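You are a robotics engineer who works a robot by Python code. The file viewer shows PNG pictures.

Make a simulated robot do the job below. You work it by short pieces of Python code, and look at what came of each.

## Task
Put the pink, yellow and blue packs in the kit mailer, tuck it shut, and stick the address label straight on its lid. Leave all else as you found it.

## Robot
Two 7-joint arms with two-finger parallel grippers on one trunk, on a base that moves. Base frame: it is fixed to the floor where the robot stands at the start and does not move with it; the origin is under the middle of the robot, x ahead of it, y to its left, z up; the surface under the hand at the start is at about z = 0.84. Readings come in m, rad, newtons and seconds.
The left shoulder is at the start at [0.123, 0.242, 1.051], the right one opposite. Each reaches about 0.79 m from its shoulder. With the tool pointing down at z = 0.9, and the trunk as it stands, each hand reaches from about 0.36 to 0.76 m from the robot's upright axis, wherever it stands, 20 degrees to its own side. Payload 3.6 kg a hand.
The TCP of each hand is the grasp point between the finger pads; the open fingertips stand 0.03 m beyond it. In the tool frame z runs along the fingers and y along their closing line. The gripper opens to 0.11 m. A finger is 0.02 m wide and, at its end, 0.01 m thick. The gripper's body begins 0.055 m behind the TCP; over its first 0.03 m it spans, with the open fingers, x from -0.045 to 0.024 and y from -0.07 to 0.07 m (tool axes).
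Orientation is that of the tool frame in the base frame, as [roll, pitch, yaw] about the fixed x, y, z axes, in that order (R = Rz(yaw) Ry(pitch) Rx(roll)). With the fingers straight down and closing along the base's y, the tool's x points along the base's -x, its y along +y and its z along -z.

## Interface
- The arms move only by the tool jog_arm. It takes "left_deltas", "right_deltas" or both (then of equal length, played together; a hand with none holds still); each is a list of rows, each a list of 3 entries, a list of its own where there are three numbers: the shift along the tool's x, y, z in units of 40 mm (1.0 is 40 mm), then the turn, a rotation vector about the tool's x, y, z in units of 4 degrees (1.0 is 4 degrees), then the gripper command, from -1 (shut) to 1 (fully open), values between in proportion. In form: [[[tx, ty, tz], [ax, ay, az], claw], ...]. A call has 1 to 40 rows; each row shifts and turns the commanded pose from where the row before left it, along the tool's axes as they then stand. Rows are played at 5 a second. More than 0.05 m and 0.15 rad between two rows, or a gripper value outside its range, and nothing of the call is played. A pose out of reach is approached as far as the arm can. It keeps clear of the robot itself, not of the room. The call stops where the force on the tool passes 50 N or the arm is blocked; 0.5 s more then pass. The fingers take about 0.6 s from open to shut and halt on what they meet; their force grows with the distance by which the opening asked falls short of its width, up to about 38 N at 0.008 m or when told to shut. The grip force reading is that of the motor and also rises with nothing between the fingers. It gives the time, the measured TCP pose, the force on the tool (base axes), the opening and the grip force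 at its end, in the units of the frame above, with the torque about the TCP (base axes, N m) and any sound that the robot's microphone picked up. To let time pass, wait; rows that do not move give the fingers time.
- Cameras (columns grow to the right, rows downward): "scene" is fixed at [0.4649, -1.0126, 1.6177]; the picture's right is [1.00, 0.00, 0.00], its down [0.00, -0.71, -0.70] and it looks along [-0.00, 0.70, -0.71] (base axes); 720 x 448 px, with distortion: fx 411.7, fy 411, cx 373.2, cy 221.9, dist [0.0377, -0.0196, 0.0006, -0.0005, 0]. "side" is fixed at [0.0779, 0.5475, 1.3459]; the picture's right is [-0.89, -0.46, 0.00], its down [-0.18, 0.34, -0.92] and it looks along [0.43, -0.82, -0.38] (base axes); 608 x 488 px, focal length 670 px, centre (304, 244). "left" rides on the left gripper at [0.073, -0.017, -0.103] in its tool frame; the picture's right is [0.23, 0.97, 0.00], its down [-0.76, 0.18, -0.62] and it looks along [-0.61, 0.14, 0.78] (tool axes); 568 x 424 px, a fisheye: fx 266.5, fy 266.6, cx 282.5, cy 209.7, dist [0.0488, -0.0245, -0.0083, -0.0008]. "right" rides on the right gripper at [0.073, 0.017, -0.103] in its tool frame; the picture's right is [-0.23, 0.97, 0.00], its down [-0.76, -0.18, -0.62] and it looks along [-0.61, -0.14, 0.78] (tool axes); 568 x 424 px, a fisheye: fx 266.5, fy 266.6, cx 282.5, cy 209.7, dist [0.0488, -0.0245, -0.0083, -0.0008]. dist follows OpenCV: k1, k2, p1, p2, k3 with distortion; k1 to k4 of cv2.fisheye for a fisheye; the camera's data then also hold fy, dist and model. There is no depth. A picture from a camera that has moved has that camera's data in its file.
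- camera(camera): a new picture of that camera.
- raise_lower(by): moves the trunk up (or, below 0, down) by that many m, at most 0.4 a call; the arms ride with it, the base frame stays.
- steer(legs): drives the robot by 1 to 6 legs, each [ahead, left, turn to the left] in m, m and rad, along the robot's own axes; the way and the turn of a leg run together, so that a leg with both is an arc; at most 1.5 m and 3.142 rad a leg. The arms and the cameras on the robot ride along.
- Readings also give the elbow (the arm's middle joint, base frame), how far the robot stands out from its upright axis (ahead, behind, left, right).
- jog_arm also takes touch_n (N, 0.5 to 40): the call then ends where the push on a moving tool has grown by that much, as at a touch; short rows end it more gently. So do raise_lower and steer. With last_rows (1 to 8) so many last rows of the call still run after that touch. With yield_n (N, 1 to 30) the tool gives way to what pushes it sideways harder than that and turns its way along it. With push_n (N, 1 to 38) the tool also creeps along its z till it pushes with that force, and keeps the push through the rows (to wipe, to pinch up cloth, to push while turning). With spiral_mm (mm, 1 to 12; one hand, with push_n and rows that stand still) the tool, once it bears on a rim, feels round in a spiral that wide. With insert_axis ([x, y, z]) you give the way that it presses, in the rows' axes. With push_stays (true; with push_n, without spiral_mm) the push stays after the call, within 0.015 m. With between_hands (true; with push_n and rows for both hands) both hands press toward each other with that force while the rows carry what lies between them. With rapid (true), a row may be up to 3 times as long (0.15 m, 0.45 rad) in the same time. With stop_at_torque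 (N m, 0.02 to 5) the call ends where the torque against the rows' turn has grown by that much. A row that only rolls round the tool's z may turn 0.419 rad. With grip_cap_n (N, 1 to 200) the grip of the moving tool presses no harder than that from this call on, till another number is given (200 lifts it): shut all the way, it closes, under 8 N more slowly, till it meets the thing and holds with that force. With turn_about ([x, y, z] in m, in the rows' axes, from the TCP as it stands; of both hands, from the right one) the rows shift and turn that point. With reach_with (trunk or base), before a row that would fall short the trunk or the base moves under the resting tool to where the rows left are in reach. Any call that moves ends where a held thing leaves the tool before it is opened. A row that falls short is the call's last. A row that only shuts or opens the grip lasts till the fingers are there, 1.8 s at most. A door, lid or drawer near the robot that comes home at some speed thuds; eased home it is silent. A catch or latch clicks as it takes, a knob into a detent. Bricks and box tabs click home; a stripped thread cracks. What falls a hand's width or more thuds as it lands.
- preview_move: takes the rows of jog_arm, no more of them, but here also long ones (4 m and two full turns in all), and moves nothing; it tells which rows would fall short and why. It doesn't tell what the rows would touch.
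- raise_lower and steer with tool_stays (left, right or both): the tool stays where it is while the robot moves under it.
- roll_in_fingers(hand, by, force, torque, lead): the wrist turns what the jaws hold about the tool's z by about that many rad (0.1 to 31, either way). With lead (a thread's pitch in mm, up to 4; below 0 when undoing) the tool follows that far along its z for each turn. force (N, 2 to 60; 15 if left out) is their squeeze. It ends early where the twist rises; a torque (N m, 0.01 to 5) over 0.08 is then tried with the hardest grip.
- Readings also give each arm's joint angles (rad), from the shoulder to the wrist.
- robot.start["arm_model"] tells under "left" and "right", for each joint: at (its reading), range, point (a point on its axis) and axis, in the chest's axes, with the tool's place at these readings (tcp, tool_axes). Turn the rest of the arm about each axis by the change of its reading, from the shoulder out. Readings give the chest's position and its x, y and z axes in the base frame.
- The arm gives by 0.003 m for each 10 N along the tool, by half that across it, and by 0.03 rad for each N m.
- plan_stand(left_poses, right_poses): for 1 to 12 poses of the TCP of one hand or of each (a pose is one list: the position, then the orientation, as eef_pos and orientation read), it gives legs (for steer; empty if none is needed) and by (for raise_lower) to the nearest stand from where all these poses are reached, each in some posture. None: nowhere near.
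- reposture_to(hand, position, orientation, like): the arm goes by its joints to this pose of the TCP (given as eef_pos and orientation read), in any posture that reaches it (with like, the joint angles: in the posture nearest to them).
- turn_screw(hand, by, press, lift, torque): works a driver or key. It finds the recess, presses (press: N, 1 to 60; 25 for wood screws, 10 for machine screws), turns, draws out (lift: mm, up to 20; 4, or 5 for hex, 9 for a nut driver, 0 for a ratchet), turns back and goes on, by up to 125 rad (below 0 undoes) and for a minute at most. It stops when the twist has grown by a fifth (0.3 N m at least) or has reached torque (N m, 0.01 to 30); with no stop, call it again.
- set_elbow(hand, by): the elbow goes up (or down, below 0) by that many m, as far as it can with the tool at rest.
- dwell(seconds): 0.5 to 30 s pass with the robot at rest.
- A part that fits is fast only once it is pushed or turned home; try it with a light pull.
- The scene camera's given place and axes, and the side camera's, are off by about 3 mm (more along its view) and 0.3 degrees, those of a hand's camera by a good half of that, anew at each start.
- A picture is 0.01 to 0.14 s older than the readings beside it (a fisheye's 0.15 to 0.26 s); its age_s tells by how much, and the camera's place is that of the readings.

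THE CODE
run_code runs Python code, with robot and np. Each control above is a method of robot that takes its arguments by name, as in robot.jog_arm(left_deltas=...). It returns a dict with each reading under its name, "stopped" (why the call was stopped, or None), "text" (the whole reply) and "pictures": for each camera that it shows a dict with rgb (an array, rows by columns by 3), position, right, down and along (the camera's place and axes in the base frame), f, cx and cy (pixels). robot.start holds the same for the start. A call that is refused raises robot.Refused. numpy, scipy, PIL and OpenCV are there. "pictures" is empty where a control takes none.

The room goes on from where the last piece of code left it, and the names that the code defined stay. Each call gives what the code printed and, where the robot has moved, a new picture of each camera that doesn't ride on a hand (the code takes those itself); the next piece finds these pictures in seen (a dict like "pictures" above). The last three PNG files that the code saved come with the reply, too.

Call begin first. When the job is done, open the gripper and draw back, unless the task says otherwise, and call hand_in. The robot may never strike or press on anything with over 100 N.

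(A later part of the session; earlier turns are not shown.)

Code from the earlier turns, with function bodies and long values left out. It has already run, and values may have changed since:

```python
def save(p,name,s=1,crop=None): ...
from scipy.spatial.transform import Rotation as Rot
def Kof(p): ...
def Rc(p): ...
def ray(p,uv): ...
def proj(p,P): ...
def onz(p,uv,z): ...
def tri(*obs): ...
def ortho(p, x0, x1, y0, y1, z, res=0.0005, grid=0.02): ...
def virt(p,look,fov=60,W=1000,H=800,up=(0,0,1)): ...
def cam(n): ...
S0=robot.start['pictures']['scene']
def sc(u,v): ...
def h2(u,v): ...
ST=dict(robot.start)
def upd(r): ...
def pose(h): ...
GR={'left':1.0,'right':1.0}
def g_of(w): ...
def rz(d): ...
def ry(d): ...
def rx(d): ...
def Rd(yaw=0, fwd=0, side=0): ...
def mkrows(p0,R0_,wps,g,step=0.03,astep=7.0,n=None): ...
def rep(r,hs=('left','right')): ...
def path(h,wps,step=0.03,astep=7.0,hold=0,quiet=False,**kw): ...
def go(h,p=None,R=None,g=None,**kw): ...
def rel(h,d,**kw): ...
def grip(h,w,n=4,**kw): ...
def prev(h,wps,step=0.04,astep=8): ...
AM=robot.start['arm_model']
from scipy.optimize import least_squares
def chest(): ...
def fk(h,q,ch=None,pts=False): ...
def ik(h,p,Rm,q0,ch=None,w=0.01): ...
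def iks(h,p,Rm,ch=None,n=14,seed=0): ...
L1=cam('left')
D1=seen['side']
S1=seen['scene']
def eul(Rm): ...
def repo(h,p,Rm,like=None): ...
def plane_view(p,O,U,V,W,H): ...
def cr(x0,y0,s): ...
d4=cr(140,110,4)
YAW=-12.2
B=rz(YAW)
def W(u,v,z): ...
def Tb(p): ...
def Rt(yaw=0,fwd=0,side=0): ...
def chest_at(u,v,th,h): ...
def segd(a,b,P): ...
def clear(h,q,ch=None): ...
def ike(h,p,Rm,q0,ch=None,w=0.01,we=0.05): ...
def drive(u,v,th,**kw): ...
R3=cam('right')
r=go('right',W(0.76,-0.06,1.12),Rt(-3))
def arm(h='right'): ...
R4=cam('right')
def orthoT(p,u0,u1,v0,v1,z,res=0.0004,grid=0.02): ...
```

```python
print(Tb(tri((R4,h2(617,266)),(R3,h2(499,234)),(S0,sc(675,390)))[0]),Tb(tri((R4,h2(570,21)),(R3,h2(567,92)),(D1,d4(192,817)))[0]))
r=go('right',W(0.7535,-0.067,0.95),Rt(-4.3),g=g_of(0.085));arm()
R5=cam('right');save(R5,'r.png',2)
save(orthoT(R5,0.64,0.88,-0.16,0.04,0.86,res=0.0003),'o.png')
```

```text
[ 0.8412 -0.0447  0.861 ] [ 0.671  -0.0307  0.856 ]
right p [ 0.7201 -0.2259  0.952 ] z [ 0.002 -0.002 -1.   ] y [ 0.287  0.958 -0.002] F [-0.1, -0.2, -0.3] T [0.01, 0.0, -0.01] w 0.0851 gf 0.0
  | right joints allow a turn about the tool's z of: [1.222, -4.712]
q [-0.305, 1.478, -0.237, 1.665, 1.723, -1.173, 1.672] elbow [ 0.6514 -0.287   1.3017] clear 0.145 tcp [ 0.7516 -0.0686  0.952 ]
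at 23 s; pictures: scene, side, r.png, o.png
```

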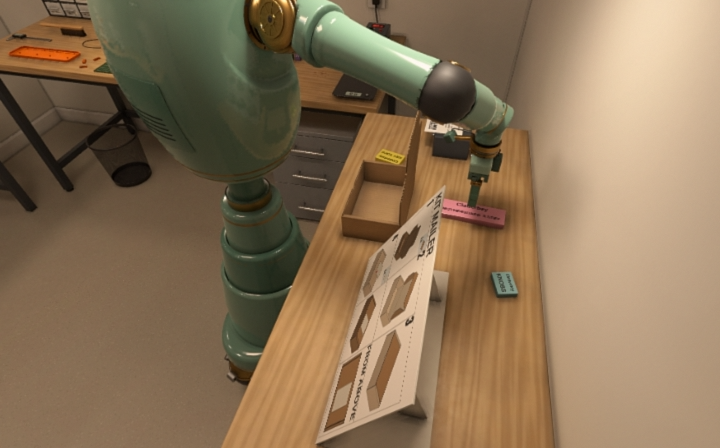

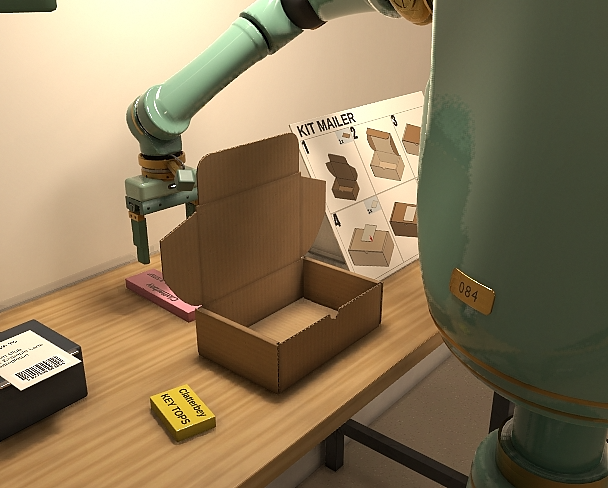

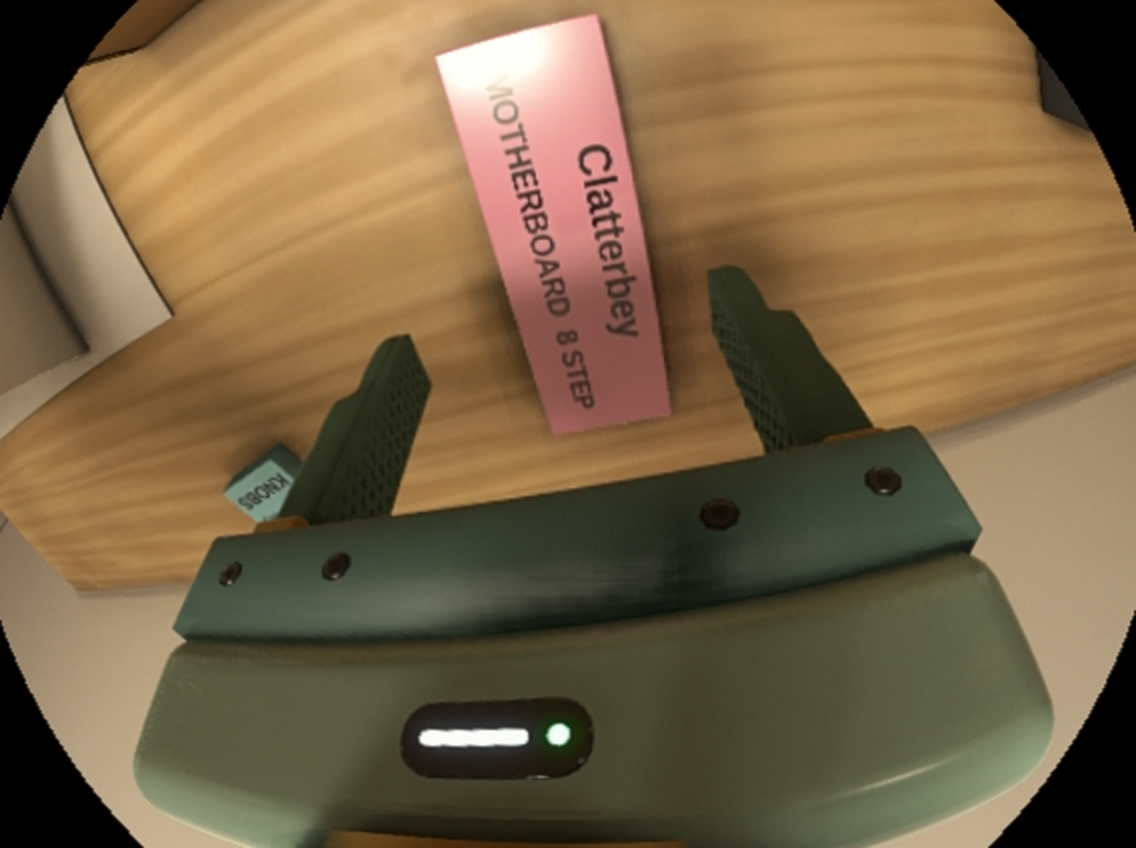

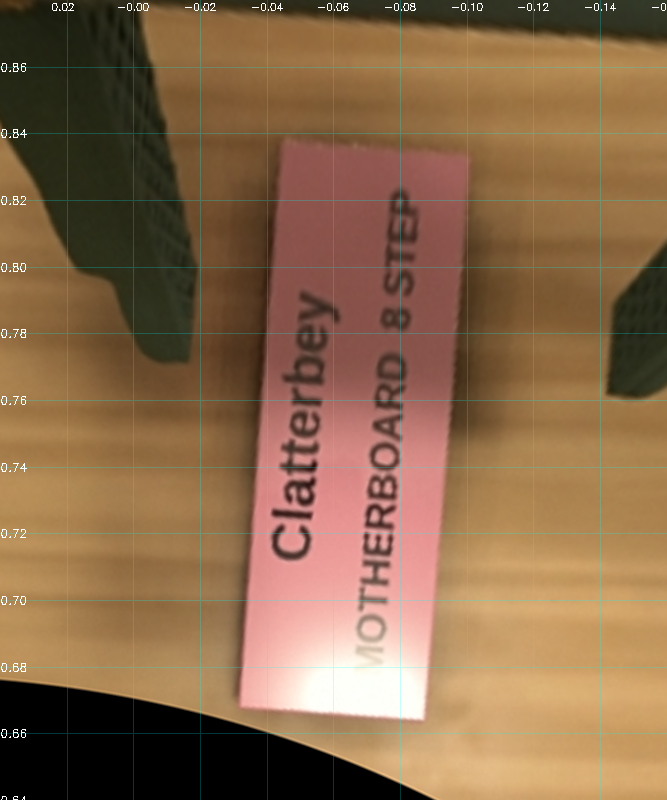

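```python
r=go('right',W(0.751,-0.066,0.89),Rt(-4.3));arm()
r=go('right',W(0.751,-0.066,0.862),Rt(-4.3),step=0.004,touch_n=3);arm()
```

```text
right p [ 0.7223 -0.2252  0.8885] z [ 0.003 -0.003 -1.   ] y [ 0.285  0.959 -0.002] F [0.4, -0.7, -0.5] T [-0.03, 0.0, -0.01] w 0.0851 gf 0.1
  | right joints allow a turn about the tool's z of: [1.396, -4.538]
q [-0.129, 1.22, -0.318, 1.494, 1.566, -1.264, 1.604] elbow [ 0.6286 -0.2849  1.224 ] clear 0.093 tcp [ 0.7536 -0.0675  0.8885]
right p [ 0.7209 -0.2212  0.8701] z [-0.001  0.004 -1.   ] y [0.286 0.958 0.004] F [-0.3, 0.0, 1.3] T [-0.07, -0.01, -0.03] w 0.0851 gf 0.2
  STOPPED: stopped in row 6 (right hand): the force on the tool changed by as much as was asked; the commanded pose now lies on the row's line, as far along as the tool got
  | right joints allow a turn about the tool's z of: [1.396, -4.538]
  | stopped in row 6 (right hand): the force on the tool changed by as much as was asked; the commanded pose now lies on the row's line, as far along as the tool got
q [-0.084, 1.155, -0.342, 1.435, 1.529, -1.264, 1.571] elbow [ 0.6246 -0.2799  1.207 ] clear 0.082 tcp [ 0.7514 -0.0639  0.8701]
at 27 s; pictures: scene, side
```

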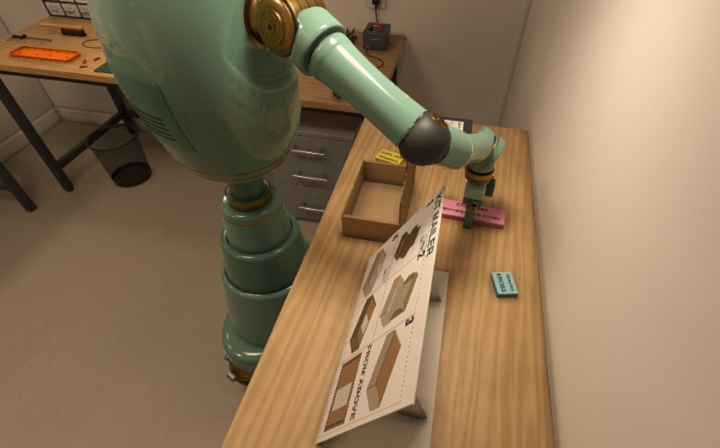

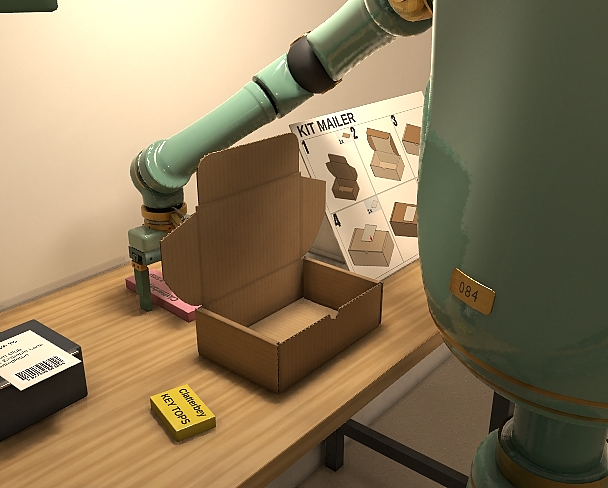

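```python
CMD={}
def cmd(h): return CMD.get(h) or pose(h)
def blend(h,p,Rm,a):
    pm,Rmm=pose(h);CMD[h]=(p+a*(pm-p),Rot.from_rotvec(a*Rot.from_matrix(Rmm@Rm.T).as_rotvec()).as_matrix()@Rm)
def endpose(p,Rm,rows):
    p=p.copy();Rm=Rm.copy()
    for t,a,g in rows:
        p=p+Rm@np.array(t)*0.04;Rm=Rm@Rot.from_rotvec(np.radians(np.array(a)*4)).as_matrix()
    return p,Rm
def rep(r,hs=('left','right')):
    for h in hs:
        p,Rm=pose(h)
        print(h,'T',Tb(p),'z',Tb(Rm[:,2]).round(3),'y',Tb(Rm[:,1]).round(3),'F',Tb(ST[h+'_force']).round(1),'Tq',Tb(ST[h+'_torque']).round(2),'w',ST[h+'_grip_width'],'gf',ST[h+'_grasp_force'])
    if r.get('stopped'): print('  STOPPED:',r['stopped'])
    for l in r['text'].split('\n'):
        k=l.split(':')[0]
        if k not in robot.start and not l.startswith('at ') and 'joints allow' not in l and l!=r.get('stopped'): print('  |',l)
def path(h,wps,step=0.03,astep=7.0,hold=0,quiet=False,alpha=0.35,**kw):
    p,Rm=cmd(h);rows,g=mkrows(p,Rm,wps,GR[h],step,astep);GR[h]=g
    rows+= [[[0,0,0],[0,0,0],float(g)]]*hold
    for i in range(0,len(rows),40):
        r=upd(robot.jog_arm(**{h+'_deltas':rows[i:i+40]},**kw))
        if r.get('stopped'): break
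    pe,Re=endpose(p,Rm,rows)
    if r.get('stopped') or np.linalg.norm(pe-pose(h)[0])>0.008 or 'push_n' in kw or 'yield_n' in kw:
        CMD.pop(h,None)
        if not r.get('stopped'): print('  off target by',Tb(pose(h)[0]-pe))
    else: blend(h,pe,Re,alpha)
    if not quiet or r.get('stopped'): rep(r,(h,))
    return r
def rel(h,d,**kw): return go(h,cmd(h)[0]+B@np.array(d,float),**kw)
_drive=drive
def drive(*a,**k):
    CMD.clear();return _drive(*a,**k)
_repo=repo
def repo(h,*a,**k):
    CMD.pop(h,None);return _repo(h,*a,**k)
def trunk(by,**k):
    CMD.clear();r=upd(robot.raise_lower(by=by,**k));rep(r);return r
r=go('right',W(0.751,-0.066,0.8735),Rt(-4.3))
r=grip('right',0.0,n=6,grip_cap_n=15)
r=go('right',W(0.751,-0.066,0.92),step=0.012,hold=3)
save(cam('right'),'r.png',1.5)
```

```text
right T [ 0.7504 -0.0655  0.8743] z [ 0.001  0.005 -1.   ] y [0.066 0.998 0.005] F [ 0.1  0.1 -0.3] Tq [-0.01  0.02 -0.02] w 0.0851 gf 0.0
right T [ 0.7506 -0.0659  0.8744] z [-0.004 -0.002 -1.   ] y [ 0.067  0.998 -0.003] F [ 0.4 -0.  -0.3] Tq [-0.01 -0.01  0.01] w 0.0573 gf 12.5
  | left_mean force: [0.02, -0.17, 0.17]
  | right_mean force: [-0.07, -0.01, 0.07]
right T [ 0.751  -0.0656  0.9199] z [-0.004 -0.    -1.   ] y [ 0.067  0.998 -0.001] F [ 0.3  0.3 -0.6] Tq [-0.    0.01  0.01] w 0.0573 gf 12.0
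  | left_mean force: [-0.23, 0.22, 0.2]
  | right_mean force: [-0.03, -0.09, -0.69]
at 32 s; pictures: scene, side, r.png
```

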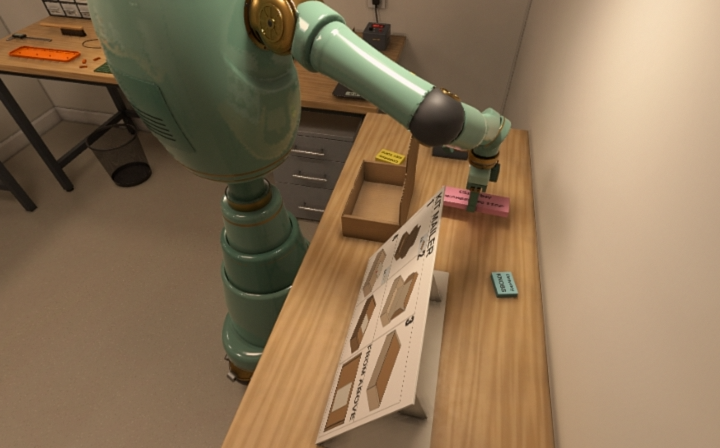

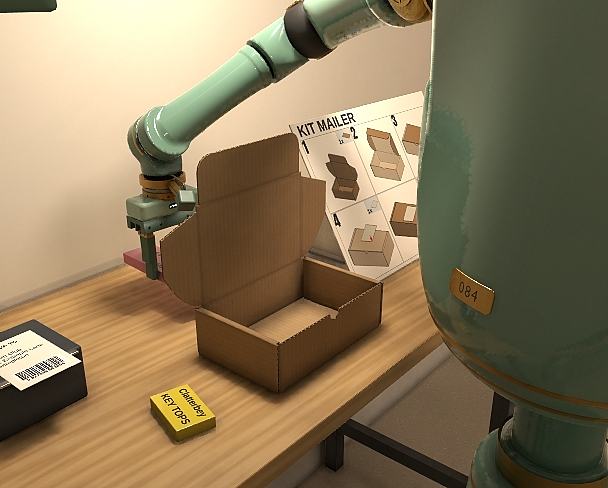

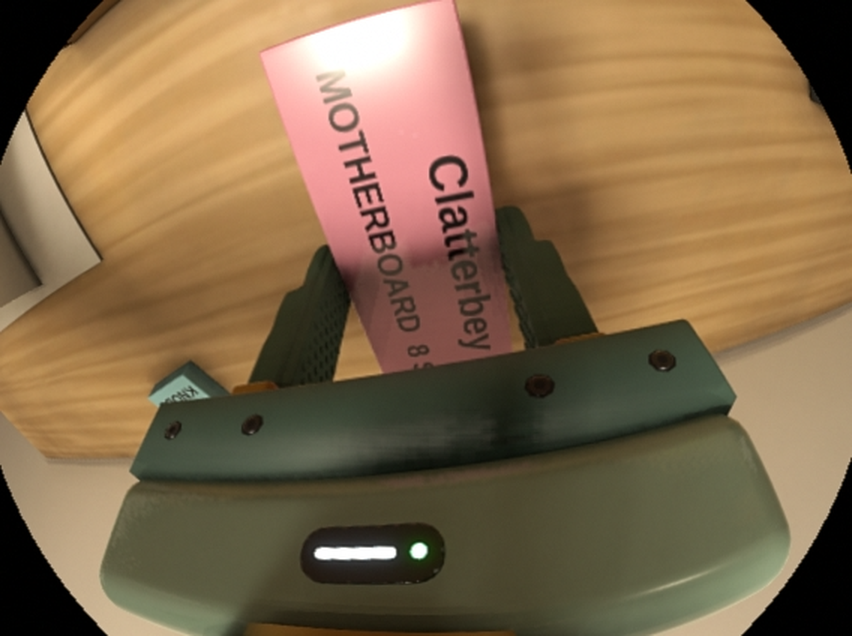

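```python
r=go('right',W(0.751,-0.066,1.21));arm()
r=go('right',W(0.72,-0.08,1.21),Rt(90));arm()
r=drive(-0.04,-0.10,65)
r=go('right',W(0.495,-0.094,1.19),Rt(90));arm()
r=go('right',W(0.495,-0.094,1.02),Rt(90));arm()
R6=cam('right');save(R6,'r.png',2)
save(orthoT(R6,0.40,0.64,-0.25,0.07,0.912,res=0.0003),'o.png')
```

```text
right T [ 0.7502 -0.0645  1.2089] z [-0.004 -0.002 -1.   ] y [ 0.067  0.998 -0.003] F [-0.2 -0.4 -1.1] Tq [ 0.03 -0.03 -0.01] w 0.0573 gf 12.0
q [0.134, 2.267, -0.583, 1.876, 2.539, -1.204, 1.405] elbow [ 0.597  -0.2666  1.5342] clear 0.312 tcp [ 0.7502 -0.0645  1.2089]
right T [ 0.7205 -0.0791  1.211 ] z [-0.005  0.    -1.   ] y [-1.     0.008  0.005] F [-0.7  0.  -0.8] Tq [ 0.03 -0.   -0.04] w 0.0573 gf 12.2
q [0.59, 2.068, -0.721, 2.011, 2.372, -1.546, 0.117] elbow [ 0.5989 -0.3349  1.4648] clear 0.300 tcp [ 0.7205 -0.0791  1.211 ]
left T [0.0527 0.418  1.3614] z [-0.002  0.001 -1.   ] y [-0.907  0.422  0.003] F [-0.3 -0.6 -0.2] Tq [-0.01  0.04  0.03] w 0.1096 gf 0.1
right T [ 0.5555 -0.0768  1.2104] z [-0.001  0.003 -1.   ] y [-1.    -0.004  0.001] F [ 1.3 -0.4 -0.7] Tq [0.02 0.02 0.01] w 0.0573 gf 13.0
base [-0.0329 -0.0944  0.    ] 65.19859604960115
right T [ 0.4942 -0.0961  1.1878] z [ 0.001  0.003 -1.   ] y [-1.    -0.004 -0.001] F [ 0.7 -0.1 -0.7] Tq [0.01 0.   0.01] w 0.0573 gf 12.2
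q [0.675, 2.176, -0.866, 2.281, 2.257, -1.377, 0.18] elbow [ 0.4132 -0.3528  1.4859] clear 0.272 tcp [ 0.4942 -0.0961  1.1878]
right T [ 0.4924 -0.0942  1.0208] z [ 0.001  0.003 -1.   ] y [-1.    -0.004 -0.001] F [-0.1 -0.4 -1.1] Tq [-0.01  0.01  0.04] w 0.0573 gf 12.4
q [0.557, 1.838, -1.211, 2.182, 1.635, -1.03, 0.307] elbow [ 0.4738 -0.3164  1.3993] clear 0.131 tcp [ 0.4924 -0.0942  1.0208]
at 42 s; pictures: scene, side, r.png, o.png
```

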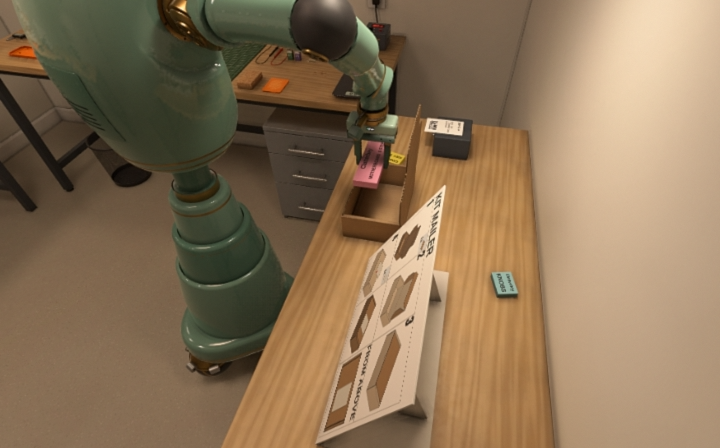

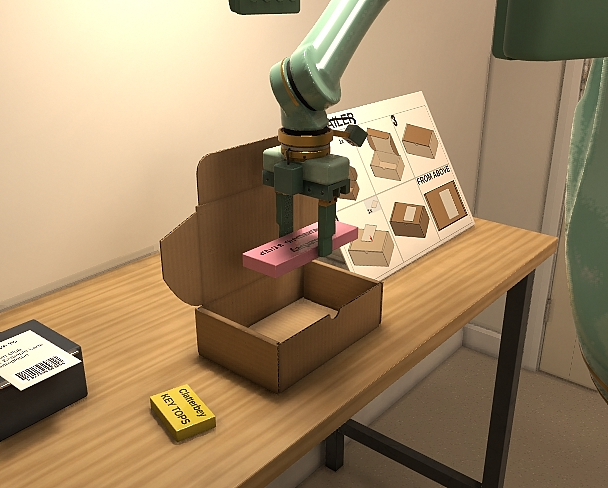

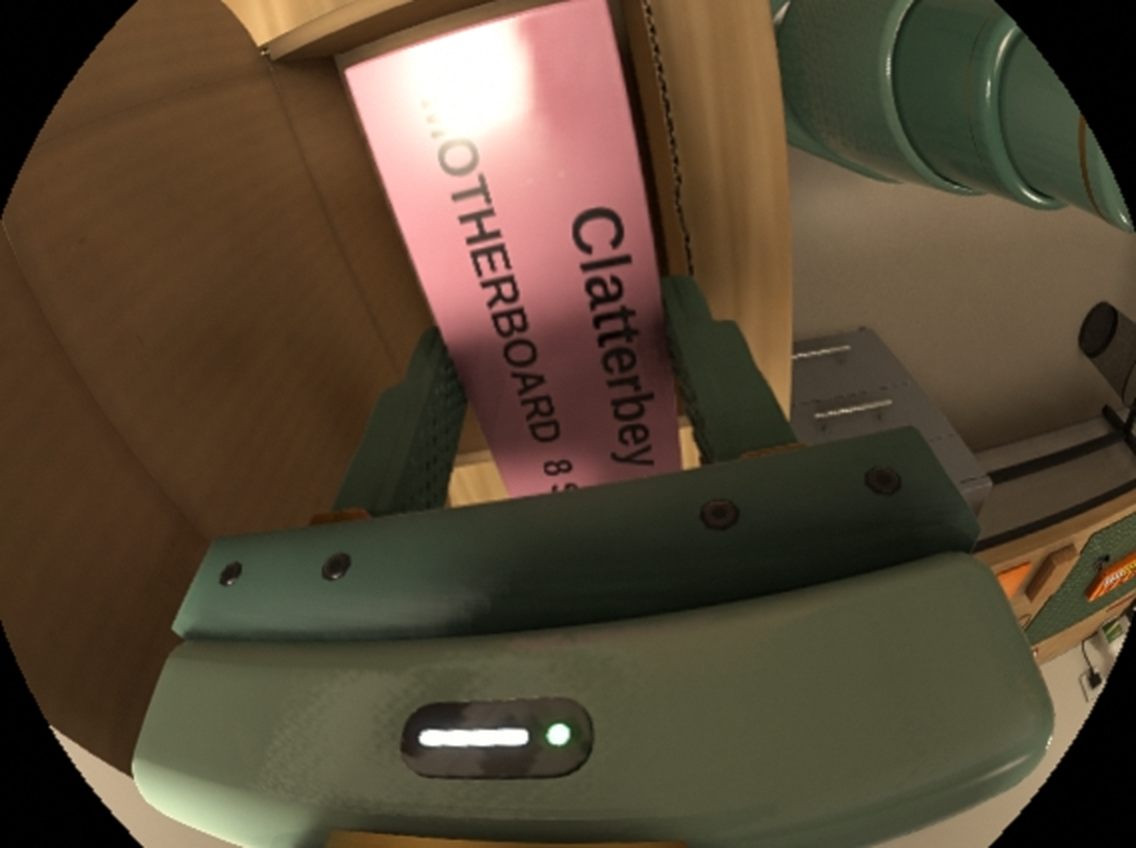

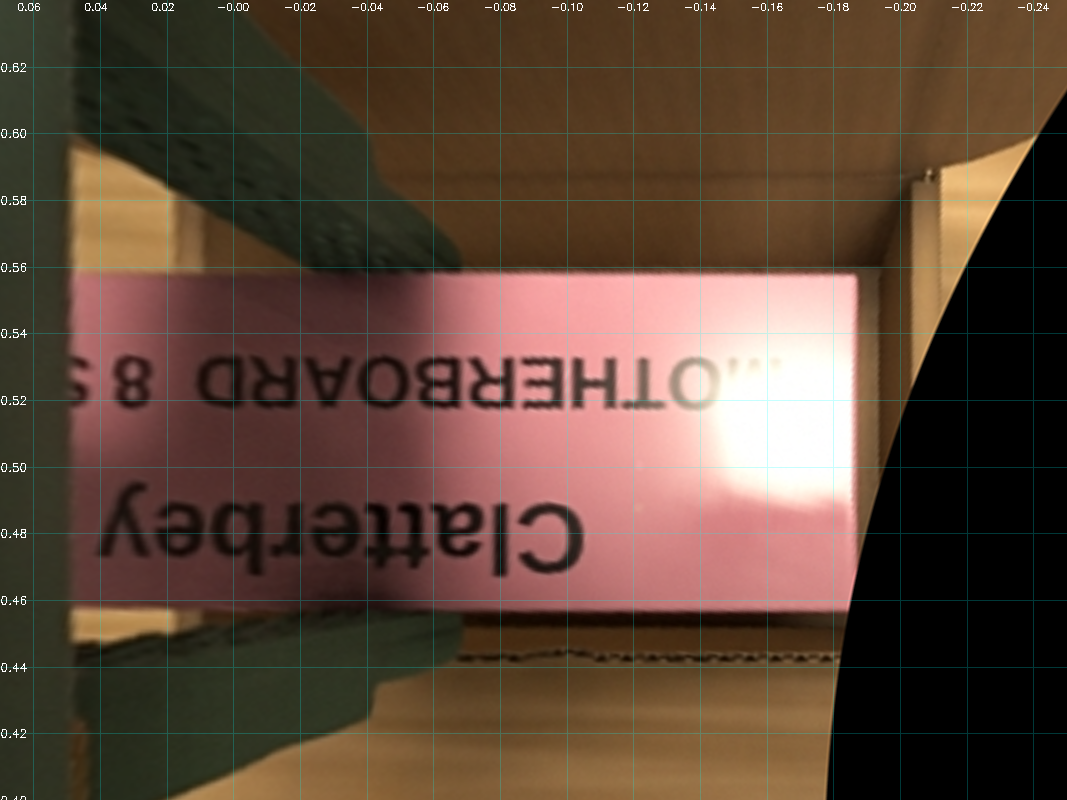

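```python
r=go('right',W(0.508,-0.096,0.98),Rt(90))
r=go('right',W(0.508,-0.096,0.895),Rt(90),step=0.015);arm()
r=go('right',W(0.508,-0.096,0.87),Rt(90),step=0.003,touch_n=2.5);arm()
r=grip('right',0.068,n=4)
r=go('right',W(0.506,-0.096,0.99),step=0.02)
R7=cam('right');save(R7,'r.png',2)
```

```text
right T [ 0.5071 -0.096   0.9796] z [-0.002  0.001 -1.   ] y [-1.     0.008  0.002] F [-0.5  0.9 -0.7] Tq [-0.01  0.02  0.01] w 0.0573 gf 12.4
right T [ 0.508  -0.0965  0.8961] z [ 0.001 -0.008 -1.   ] y [-1.    -0.002 -0.001] F [ 0.1 -0.4  0.1] Tq [ 0.04  0.01 -0.02] w 0.0573 gf 12.5
q [0.443, 1.532, -1.316, 1.848, 1.401, -0.845, 0.272] elbow [ 0.4916 -0.2809  1.3091] clear 0.085 tcp [ 0.508  -0.0965  0.8961]
right T [ 0.509  -0.0959  0.8768] z [ 0.    -0.005 -1.   ] y [-1.     0.001 -0.   ] F [-0.   0.2 -0.7] Tq [-0.   -0.03 -0.02] w 0.0573 gf 12.3
  STOPPED: stopped in row 9 (right hand): the force on the tool changed by as much as was asked; the commanded pose now lies on the row's line, as far along as the tool got
q [0.428, 1.48, -1.323, 1.789, 1.375, -0.817, 0.265] elbow [ 0.4898 -0.2721  1.2948] clear 0.083 tcp [ 0.509  -0.0959  0.8768]
right T [ 0.5094 -0.0959  0.8764] z [-0.004  0.004 -1.   ] y [-1.     0.002  0.004] F [ 0.3  0.3 -0.6] Tq [ 0.   -0.02 -0.03] w 0.0681 gf 0.2
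  | left_mean force: [0.16, 0.09, -0.12]
  | right_mean force: [-0.35, -0.1, -0.02]
right T [ 0.5055 -0.0943  0.9878] z [-0.004  0.004 -1.   ] y [-1.     0.002  0.004] F [0.3 1.  0.4] Tq [ 0.02 -0.07 -0.01] w 0.0681 gf 0.0
at 50 s; pictures: scene, side, r.png
```

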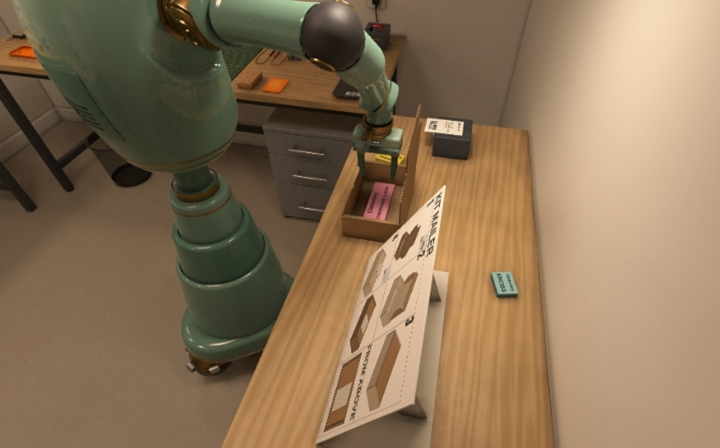

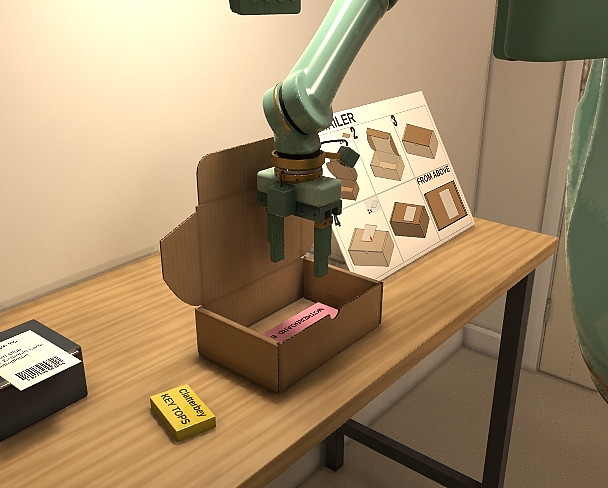

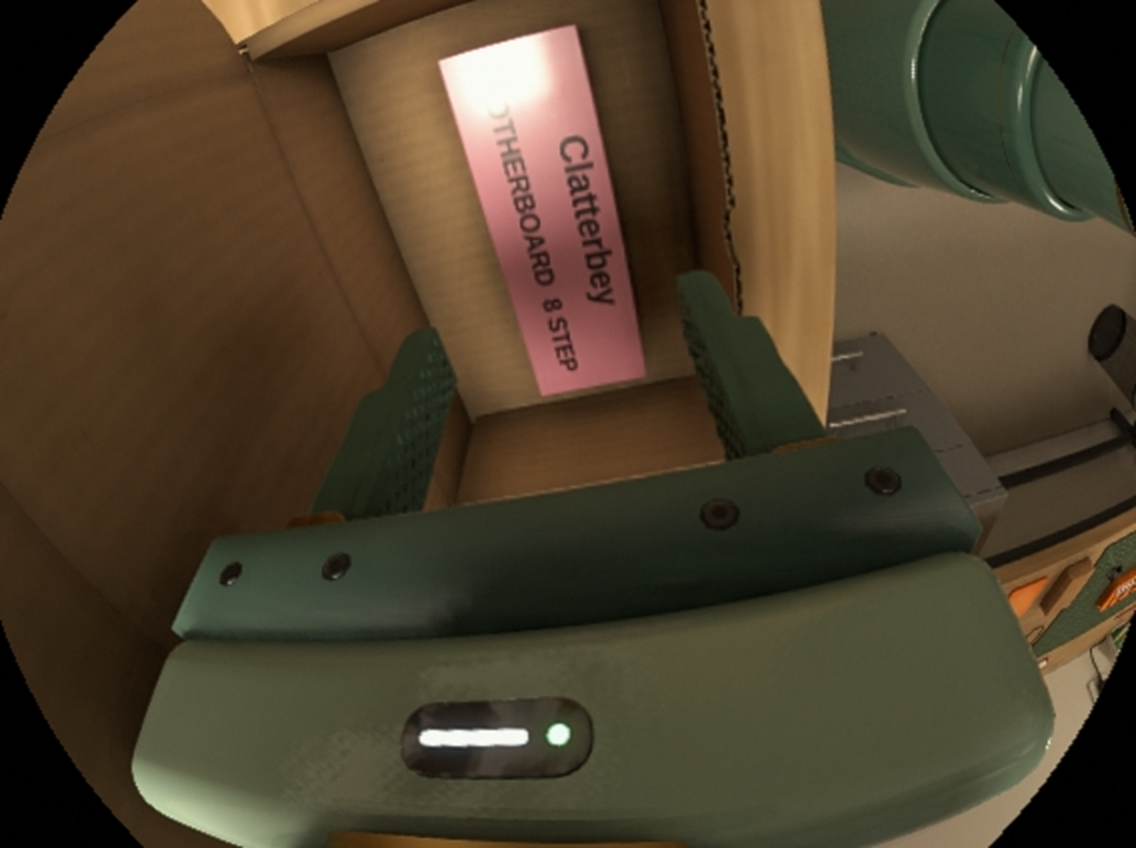

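```python
save(orthoT(R7,0.42,0.62,-0.24,0.05,0.862,res=0.0003),'o.png')
r=go('right',W(0.463,-0.096,0.99),Rt(90))
r=go('right',W(0.463,-0.096,0.97),Rt(0),g=g_of(0.085));arm()
R8=cam('right');save(R8,'r.png',2)
```

```text
right T [ 0.4612 -0.0951  0.9889] z [ 0.009 -0.003 -1.   ] y [-1.     0.003 -0.009] F [ 0.5  0.4 -0.1] Tq [-0.03 -0.01  0.01] w 0.0681 gf 0.0
right T [ 0.4612 -0.0962  0.9691] z [ 0.006 -0.004 -1.   ] y [ 0.005  1.    -0.004] F [-0.2 -0.2 -0.9] Tq [-0.02 -0.04  0.  ] w 0.085 gf 0.1
q [0.438, 1.723, -1.243, 2.189, 1.374, -0.96, 2.072] elbow [ 0.4833 -0.2974  1.3658] clear 0.134 tcp [ 0.4612 -0.0962  0.9691]
at 54 s; pictures: scene, side, o.png, r.png
```

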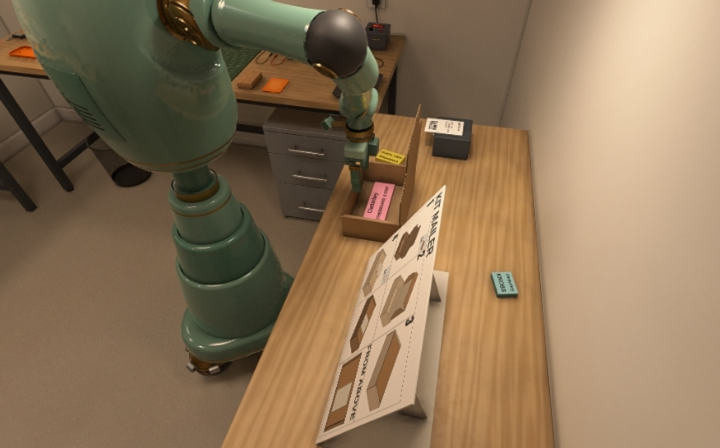

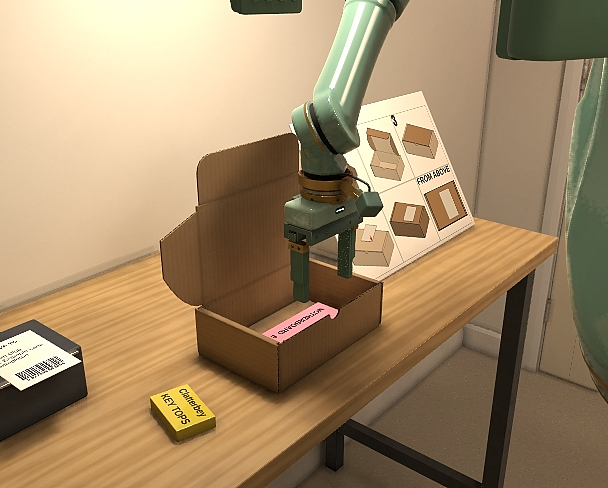

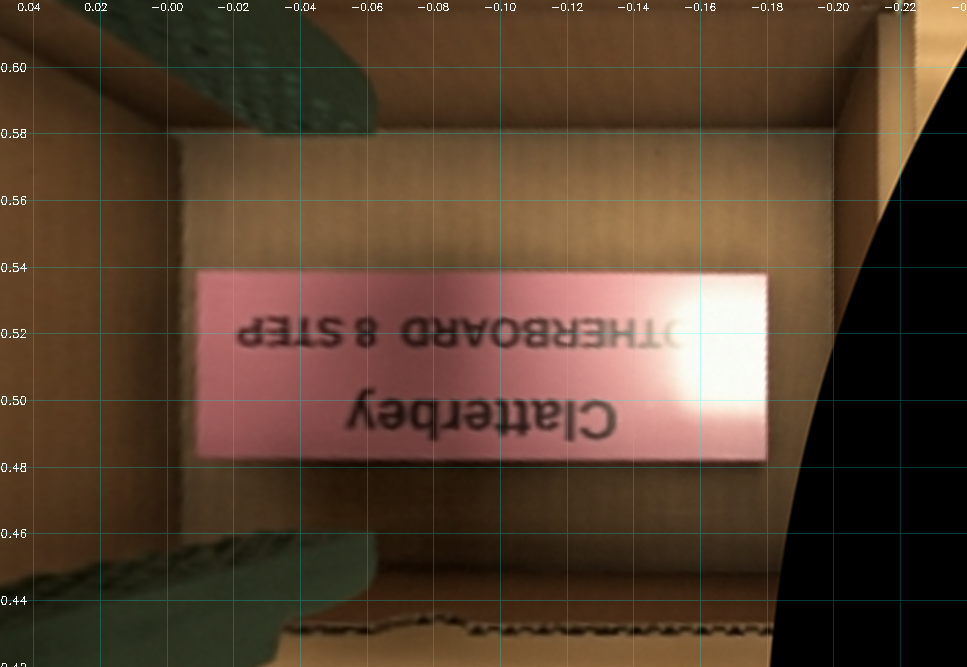

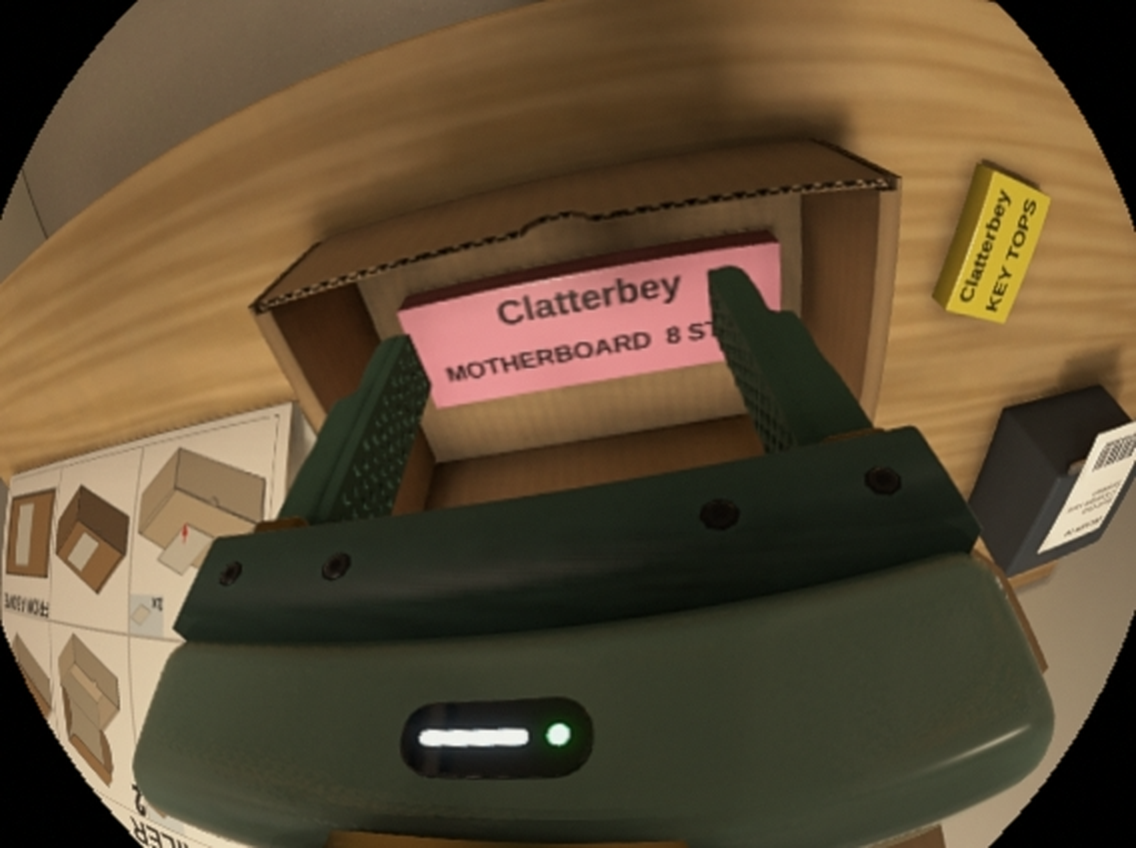

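```python
r=go('right',W(0.463,-0.095,0.88),Rt(0),step=0.01,touch_n=3)
if not r['stopped']:
    r=go('right',W(0.515,-0.095,0.88),Rt(0),step=0.005,touch_n=4);arm()
    r=go('right',W(0.505,-0.095,0.88),Rt(0))
    r=go('right',W(0.49,-0.095,0.99),Rt(0),g=1)
R9=cam('right');save(R9,'r.png',2)
save(orthoT(R9,0.42,0.62,-0.24,0.2,0.86,res=0.0004),'o.png')
```

```text
right T [ 0.4647 -0.0952  0.8815] z [ 0.006 -0.004 -1.   ] y [ 0.001  1.    -0.004] F [ 0.3  0.8 -0.7] Tq [ 0.01 -0.01 -0.02] w 0.085 gf 0.0
right T [ 0.5148 -0.0938  0.8792] z [ 0.002 -0.001 -1.   ] y [-0.001  1.    -0.001] F [-0.  -0.7  0. ] Tq [-0.01  0.04  0.  ] w 0.085 gf 0.1
q [0.389, 1.484, -1.272, 1.775, 1.4, -0.82, 1.803] elbow [ 0.4903 -0.274   1.2978] clear 0.077 tcp [ 0.5148 -0.0938  0.8792]
right T [ 0.5051 -0.0945  0.8809] z [ 0.004 -0.001 -1.   ] y [-0.001  1.    -0.001] F [-0.2 -1.2  0.1] Tq [-0.03 -0.03  0.  ] w 0.085 gf 0.1
right T [ 0.4893 -0.0954  0.9887] z [-0.004 -0.004 -1.   ] y [-0.     1.    -0.004] F [-0.2  0.1  0.4] Tq [-0.01 -0.   -0.02] w 0.11 gf 0.1
at 63 s; pictures: scene, side, r.png, o.png
```

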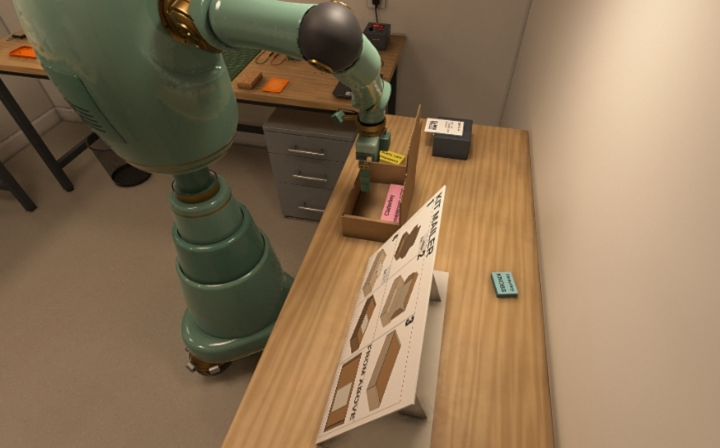

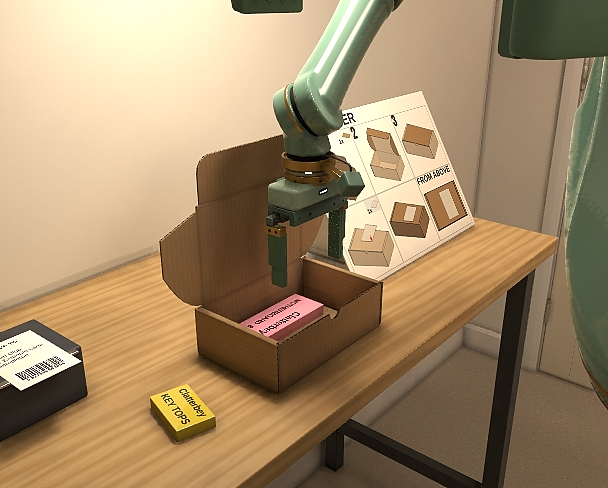

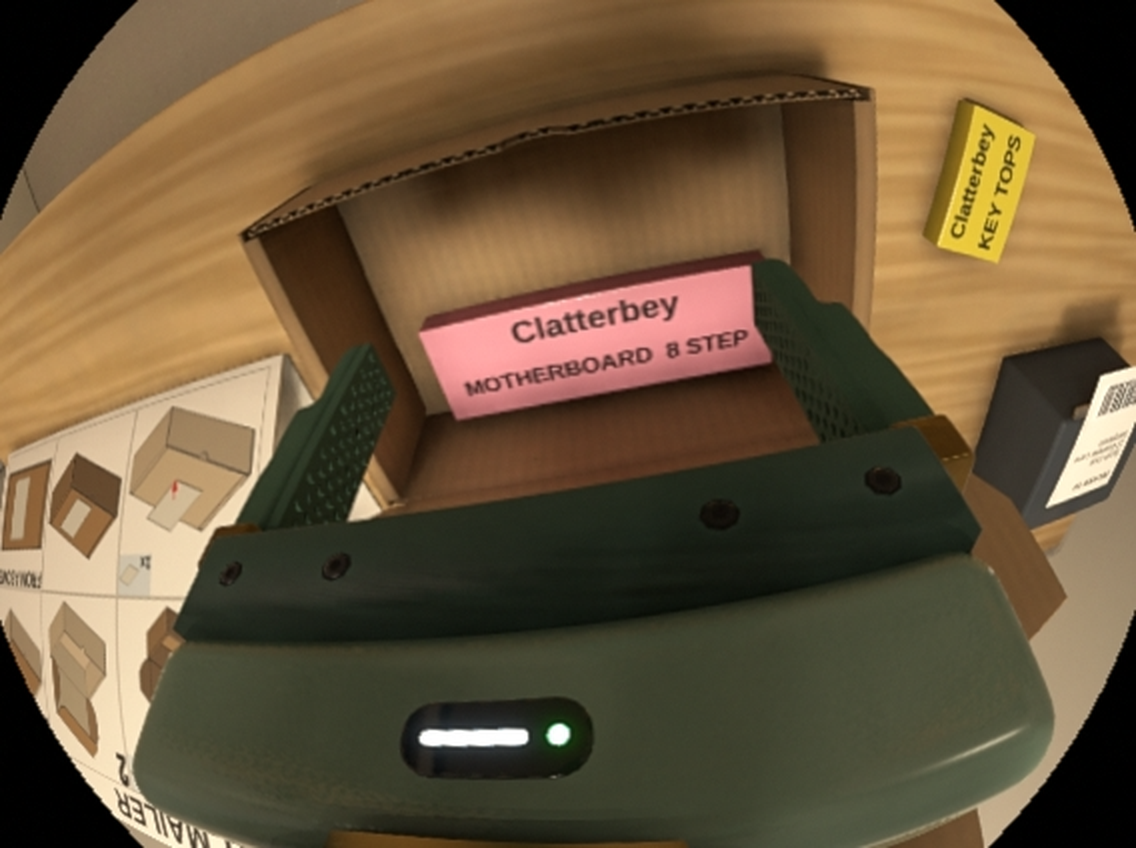

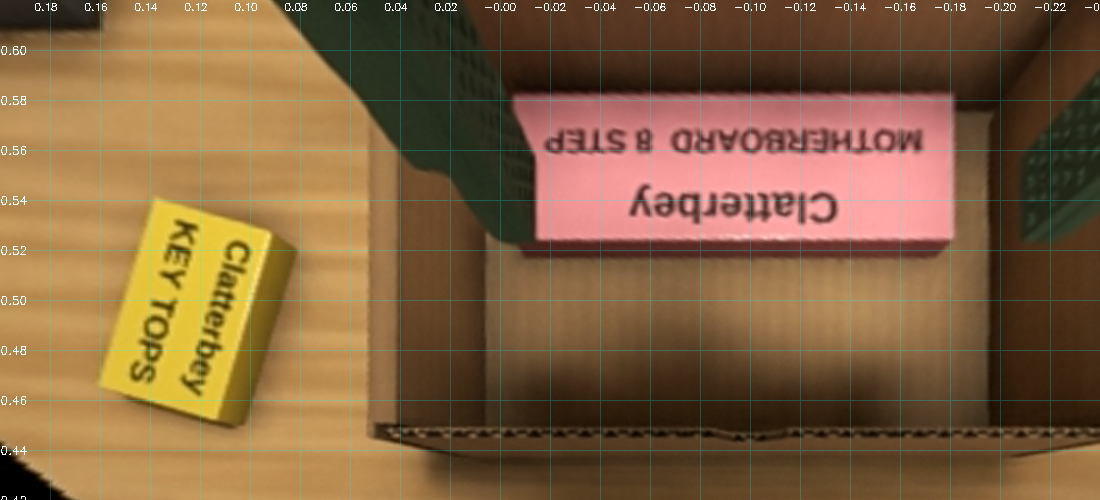

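```python
r=path('right',[(W(0.47,-0.095,1.0),Rt(0)),(W(0.47,0.06,1.0),Rt(50)),(W(0.496,0.125,0.96),Rt(74.5))]);arm()
R10=cam('right');save(R10,'r.png',2)
save(orthoT(R10,0.42,0.58,0.03,0.22,0.858,res=0.0002),'o.png')
```

```text
right T [0.4958 0.1229 0.9593] z [-0.006 -0.005 -1.   ] y [-0.965  0.262  0.005] F [-0.7 -0.4  0.7] Tq [-0.01 -0.03 -0.01] w 0.11 gf 0.1
q [0.752, 1.028, -1.023, 1.597, 1.649, -1.637, 0.813] elbow [ 0.4834 -0.1546  1.2191] clear 0.111 tcp [0.4958 0.1229 0.9593]
at 66 s; pictures: scene, side, r.png, o.png
```

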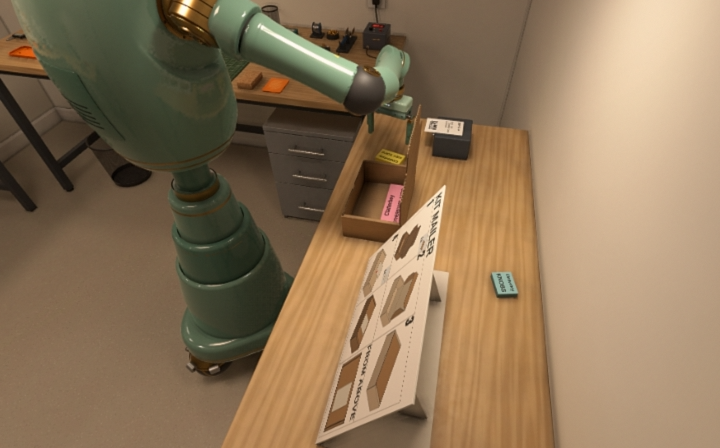

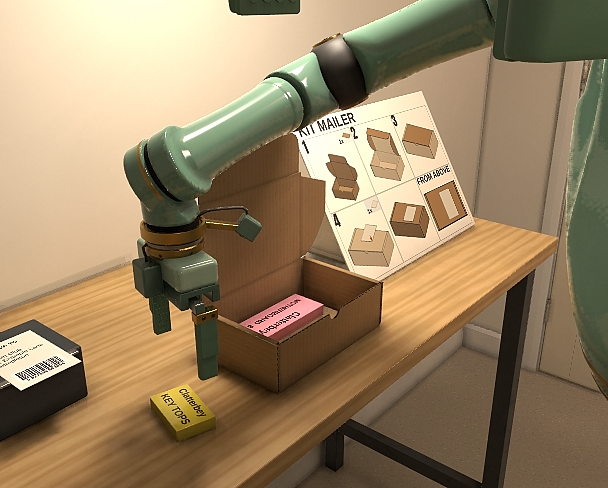

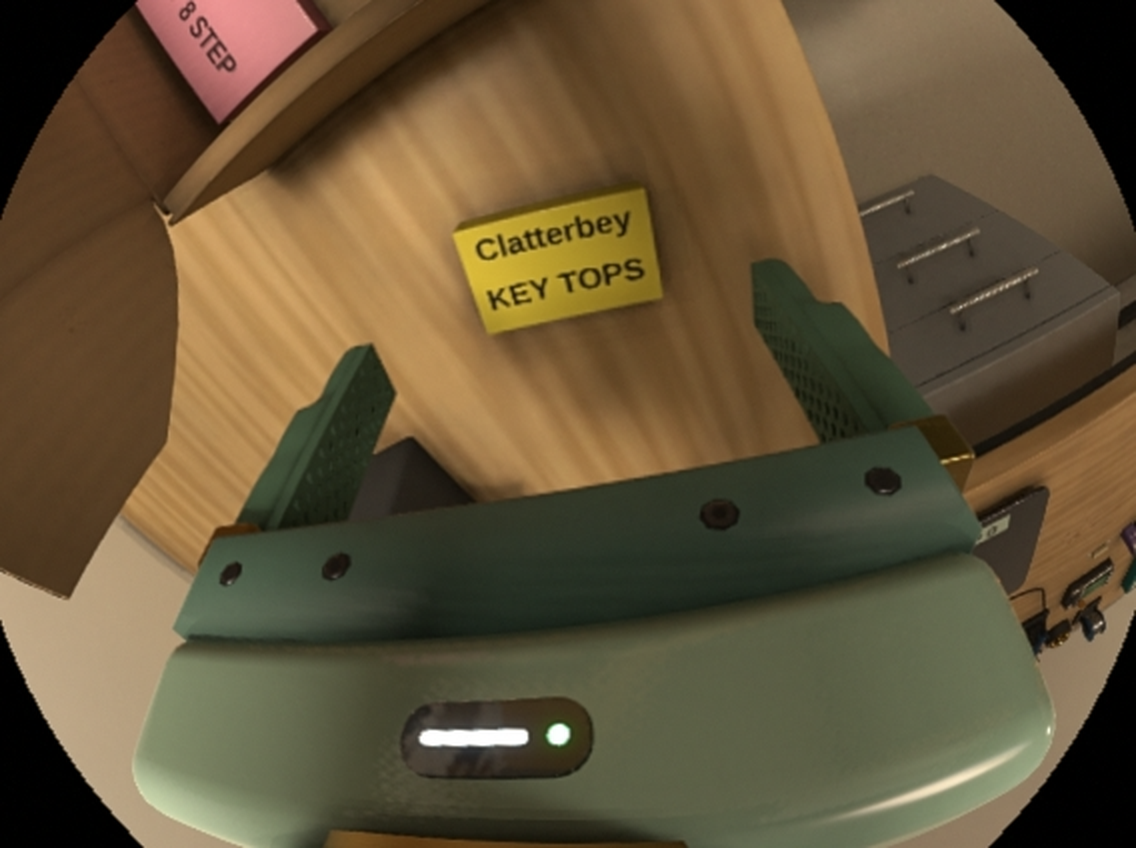

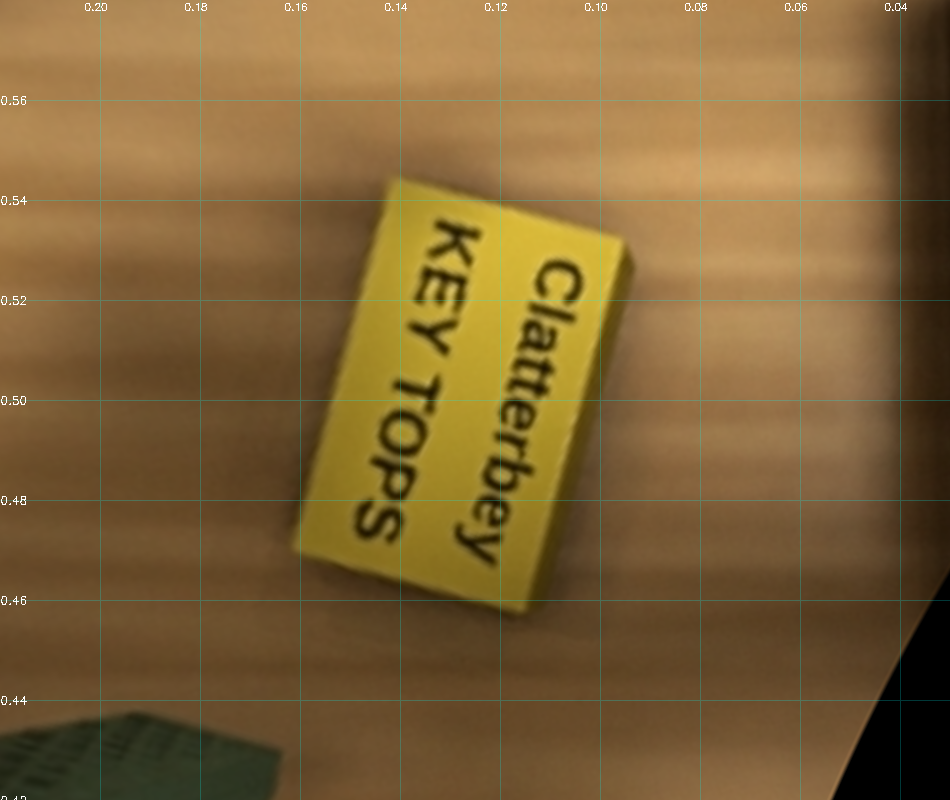

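```python
r=go('right',W(0.501,0.1285,0.92),Rt(75.3),g=g_of(0.1));arm()
r=go('right',W(0.501,0.1285,0.874),Rt(75.3),step=0.008,touch_n=4);arm()
r=grip('right',0.0,n=6,grip_cap_n=15)
r=go('right',W(0.501,0.1285,0.98),step=0.02)
r=path('right',[(W(0.48,0.06,0.98),Rt(40)),(W(0.495,-0.064,0.98),Rt(0))]);arm()
R11=cam('right');save(R11,'r.png',2)
```

```text
right T [0.5001 0.1285 0.9201] z [-0.002  0.004 -1.   ] y [-0.968  0.253  0.003] F [-0.  -0.9 -0.5] Tq [ 0.01 -0.02  0.  ] w 0.102 gf 0.1
q [0.712, 0.956, -1.025, 1.47, 1.564, -1.541, 0.71] elbow [ 0.4737 -0.1477  1.2028] clear 0.103 tcp [0.5001 0.1285 0.9201]
right T [0.5013 0.129  0.8745] z [-0.002 -0.002 -1.   ] y [-0.967  0.253  0.002] F [ 0.1 -0.8 -0.1] Tq [-0.03 -0.03  0.01] w 0.0996 gf 0.1
q [0.668, 0.876, -1.031, 1.328, 1.487, -1.436, 0.613] elbow [ 0.4608 -0.1334  1.1774] clear 0.107 tcp [0.5013 0.129  0.8745]
right T [0.5012 0.1304 0.8753] z [ 0.004  0.    -1.   ] y [-0.967  0.254 -0.004] F [-0.1 -0.1  0.9] Tq [ 0.   -0.01 -0.03] w 0.0786 gf 13.7
  | left_mean force: [0.06, 0.06, 0.03]
  | right_mean force: [-0.09, 0.03, 0.18]
right T [0.4999 0.1285 0.9777] z [ 0.004  0.    -1.   ] y [-0.967  0.254 -0.004] F [-0.5  0.3 -1.6] Tq [-0.01 -0.   -0.02] w 0.0786 gf 14.2
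right T [ 0.4973 -0.0645  0.9813] z [-0.003  0.002 -1.   ] y [0.002 1.    0.002] F [ 1.3 -0.1 -0.6] Tq [-0.01 -0.01 -0.02] w 0.0786 gf 13.7
q [0.443, 1.658, -1.11, 2.056, 1.564, -1.068, 1.948] elbow [ 0.4851 -0.2916  1.3535] clear 0.106 tcp [ 0.4973 -0.0645  0.9813]
at 76 s; pictures: scene, side, r.png
```

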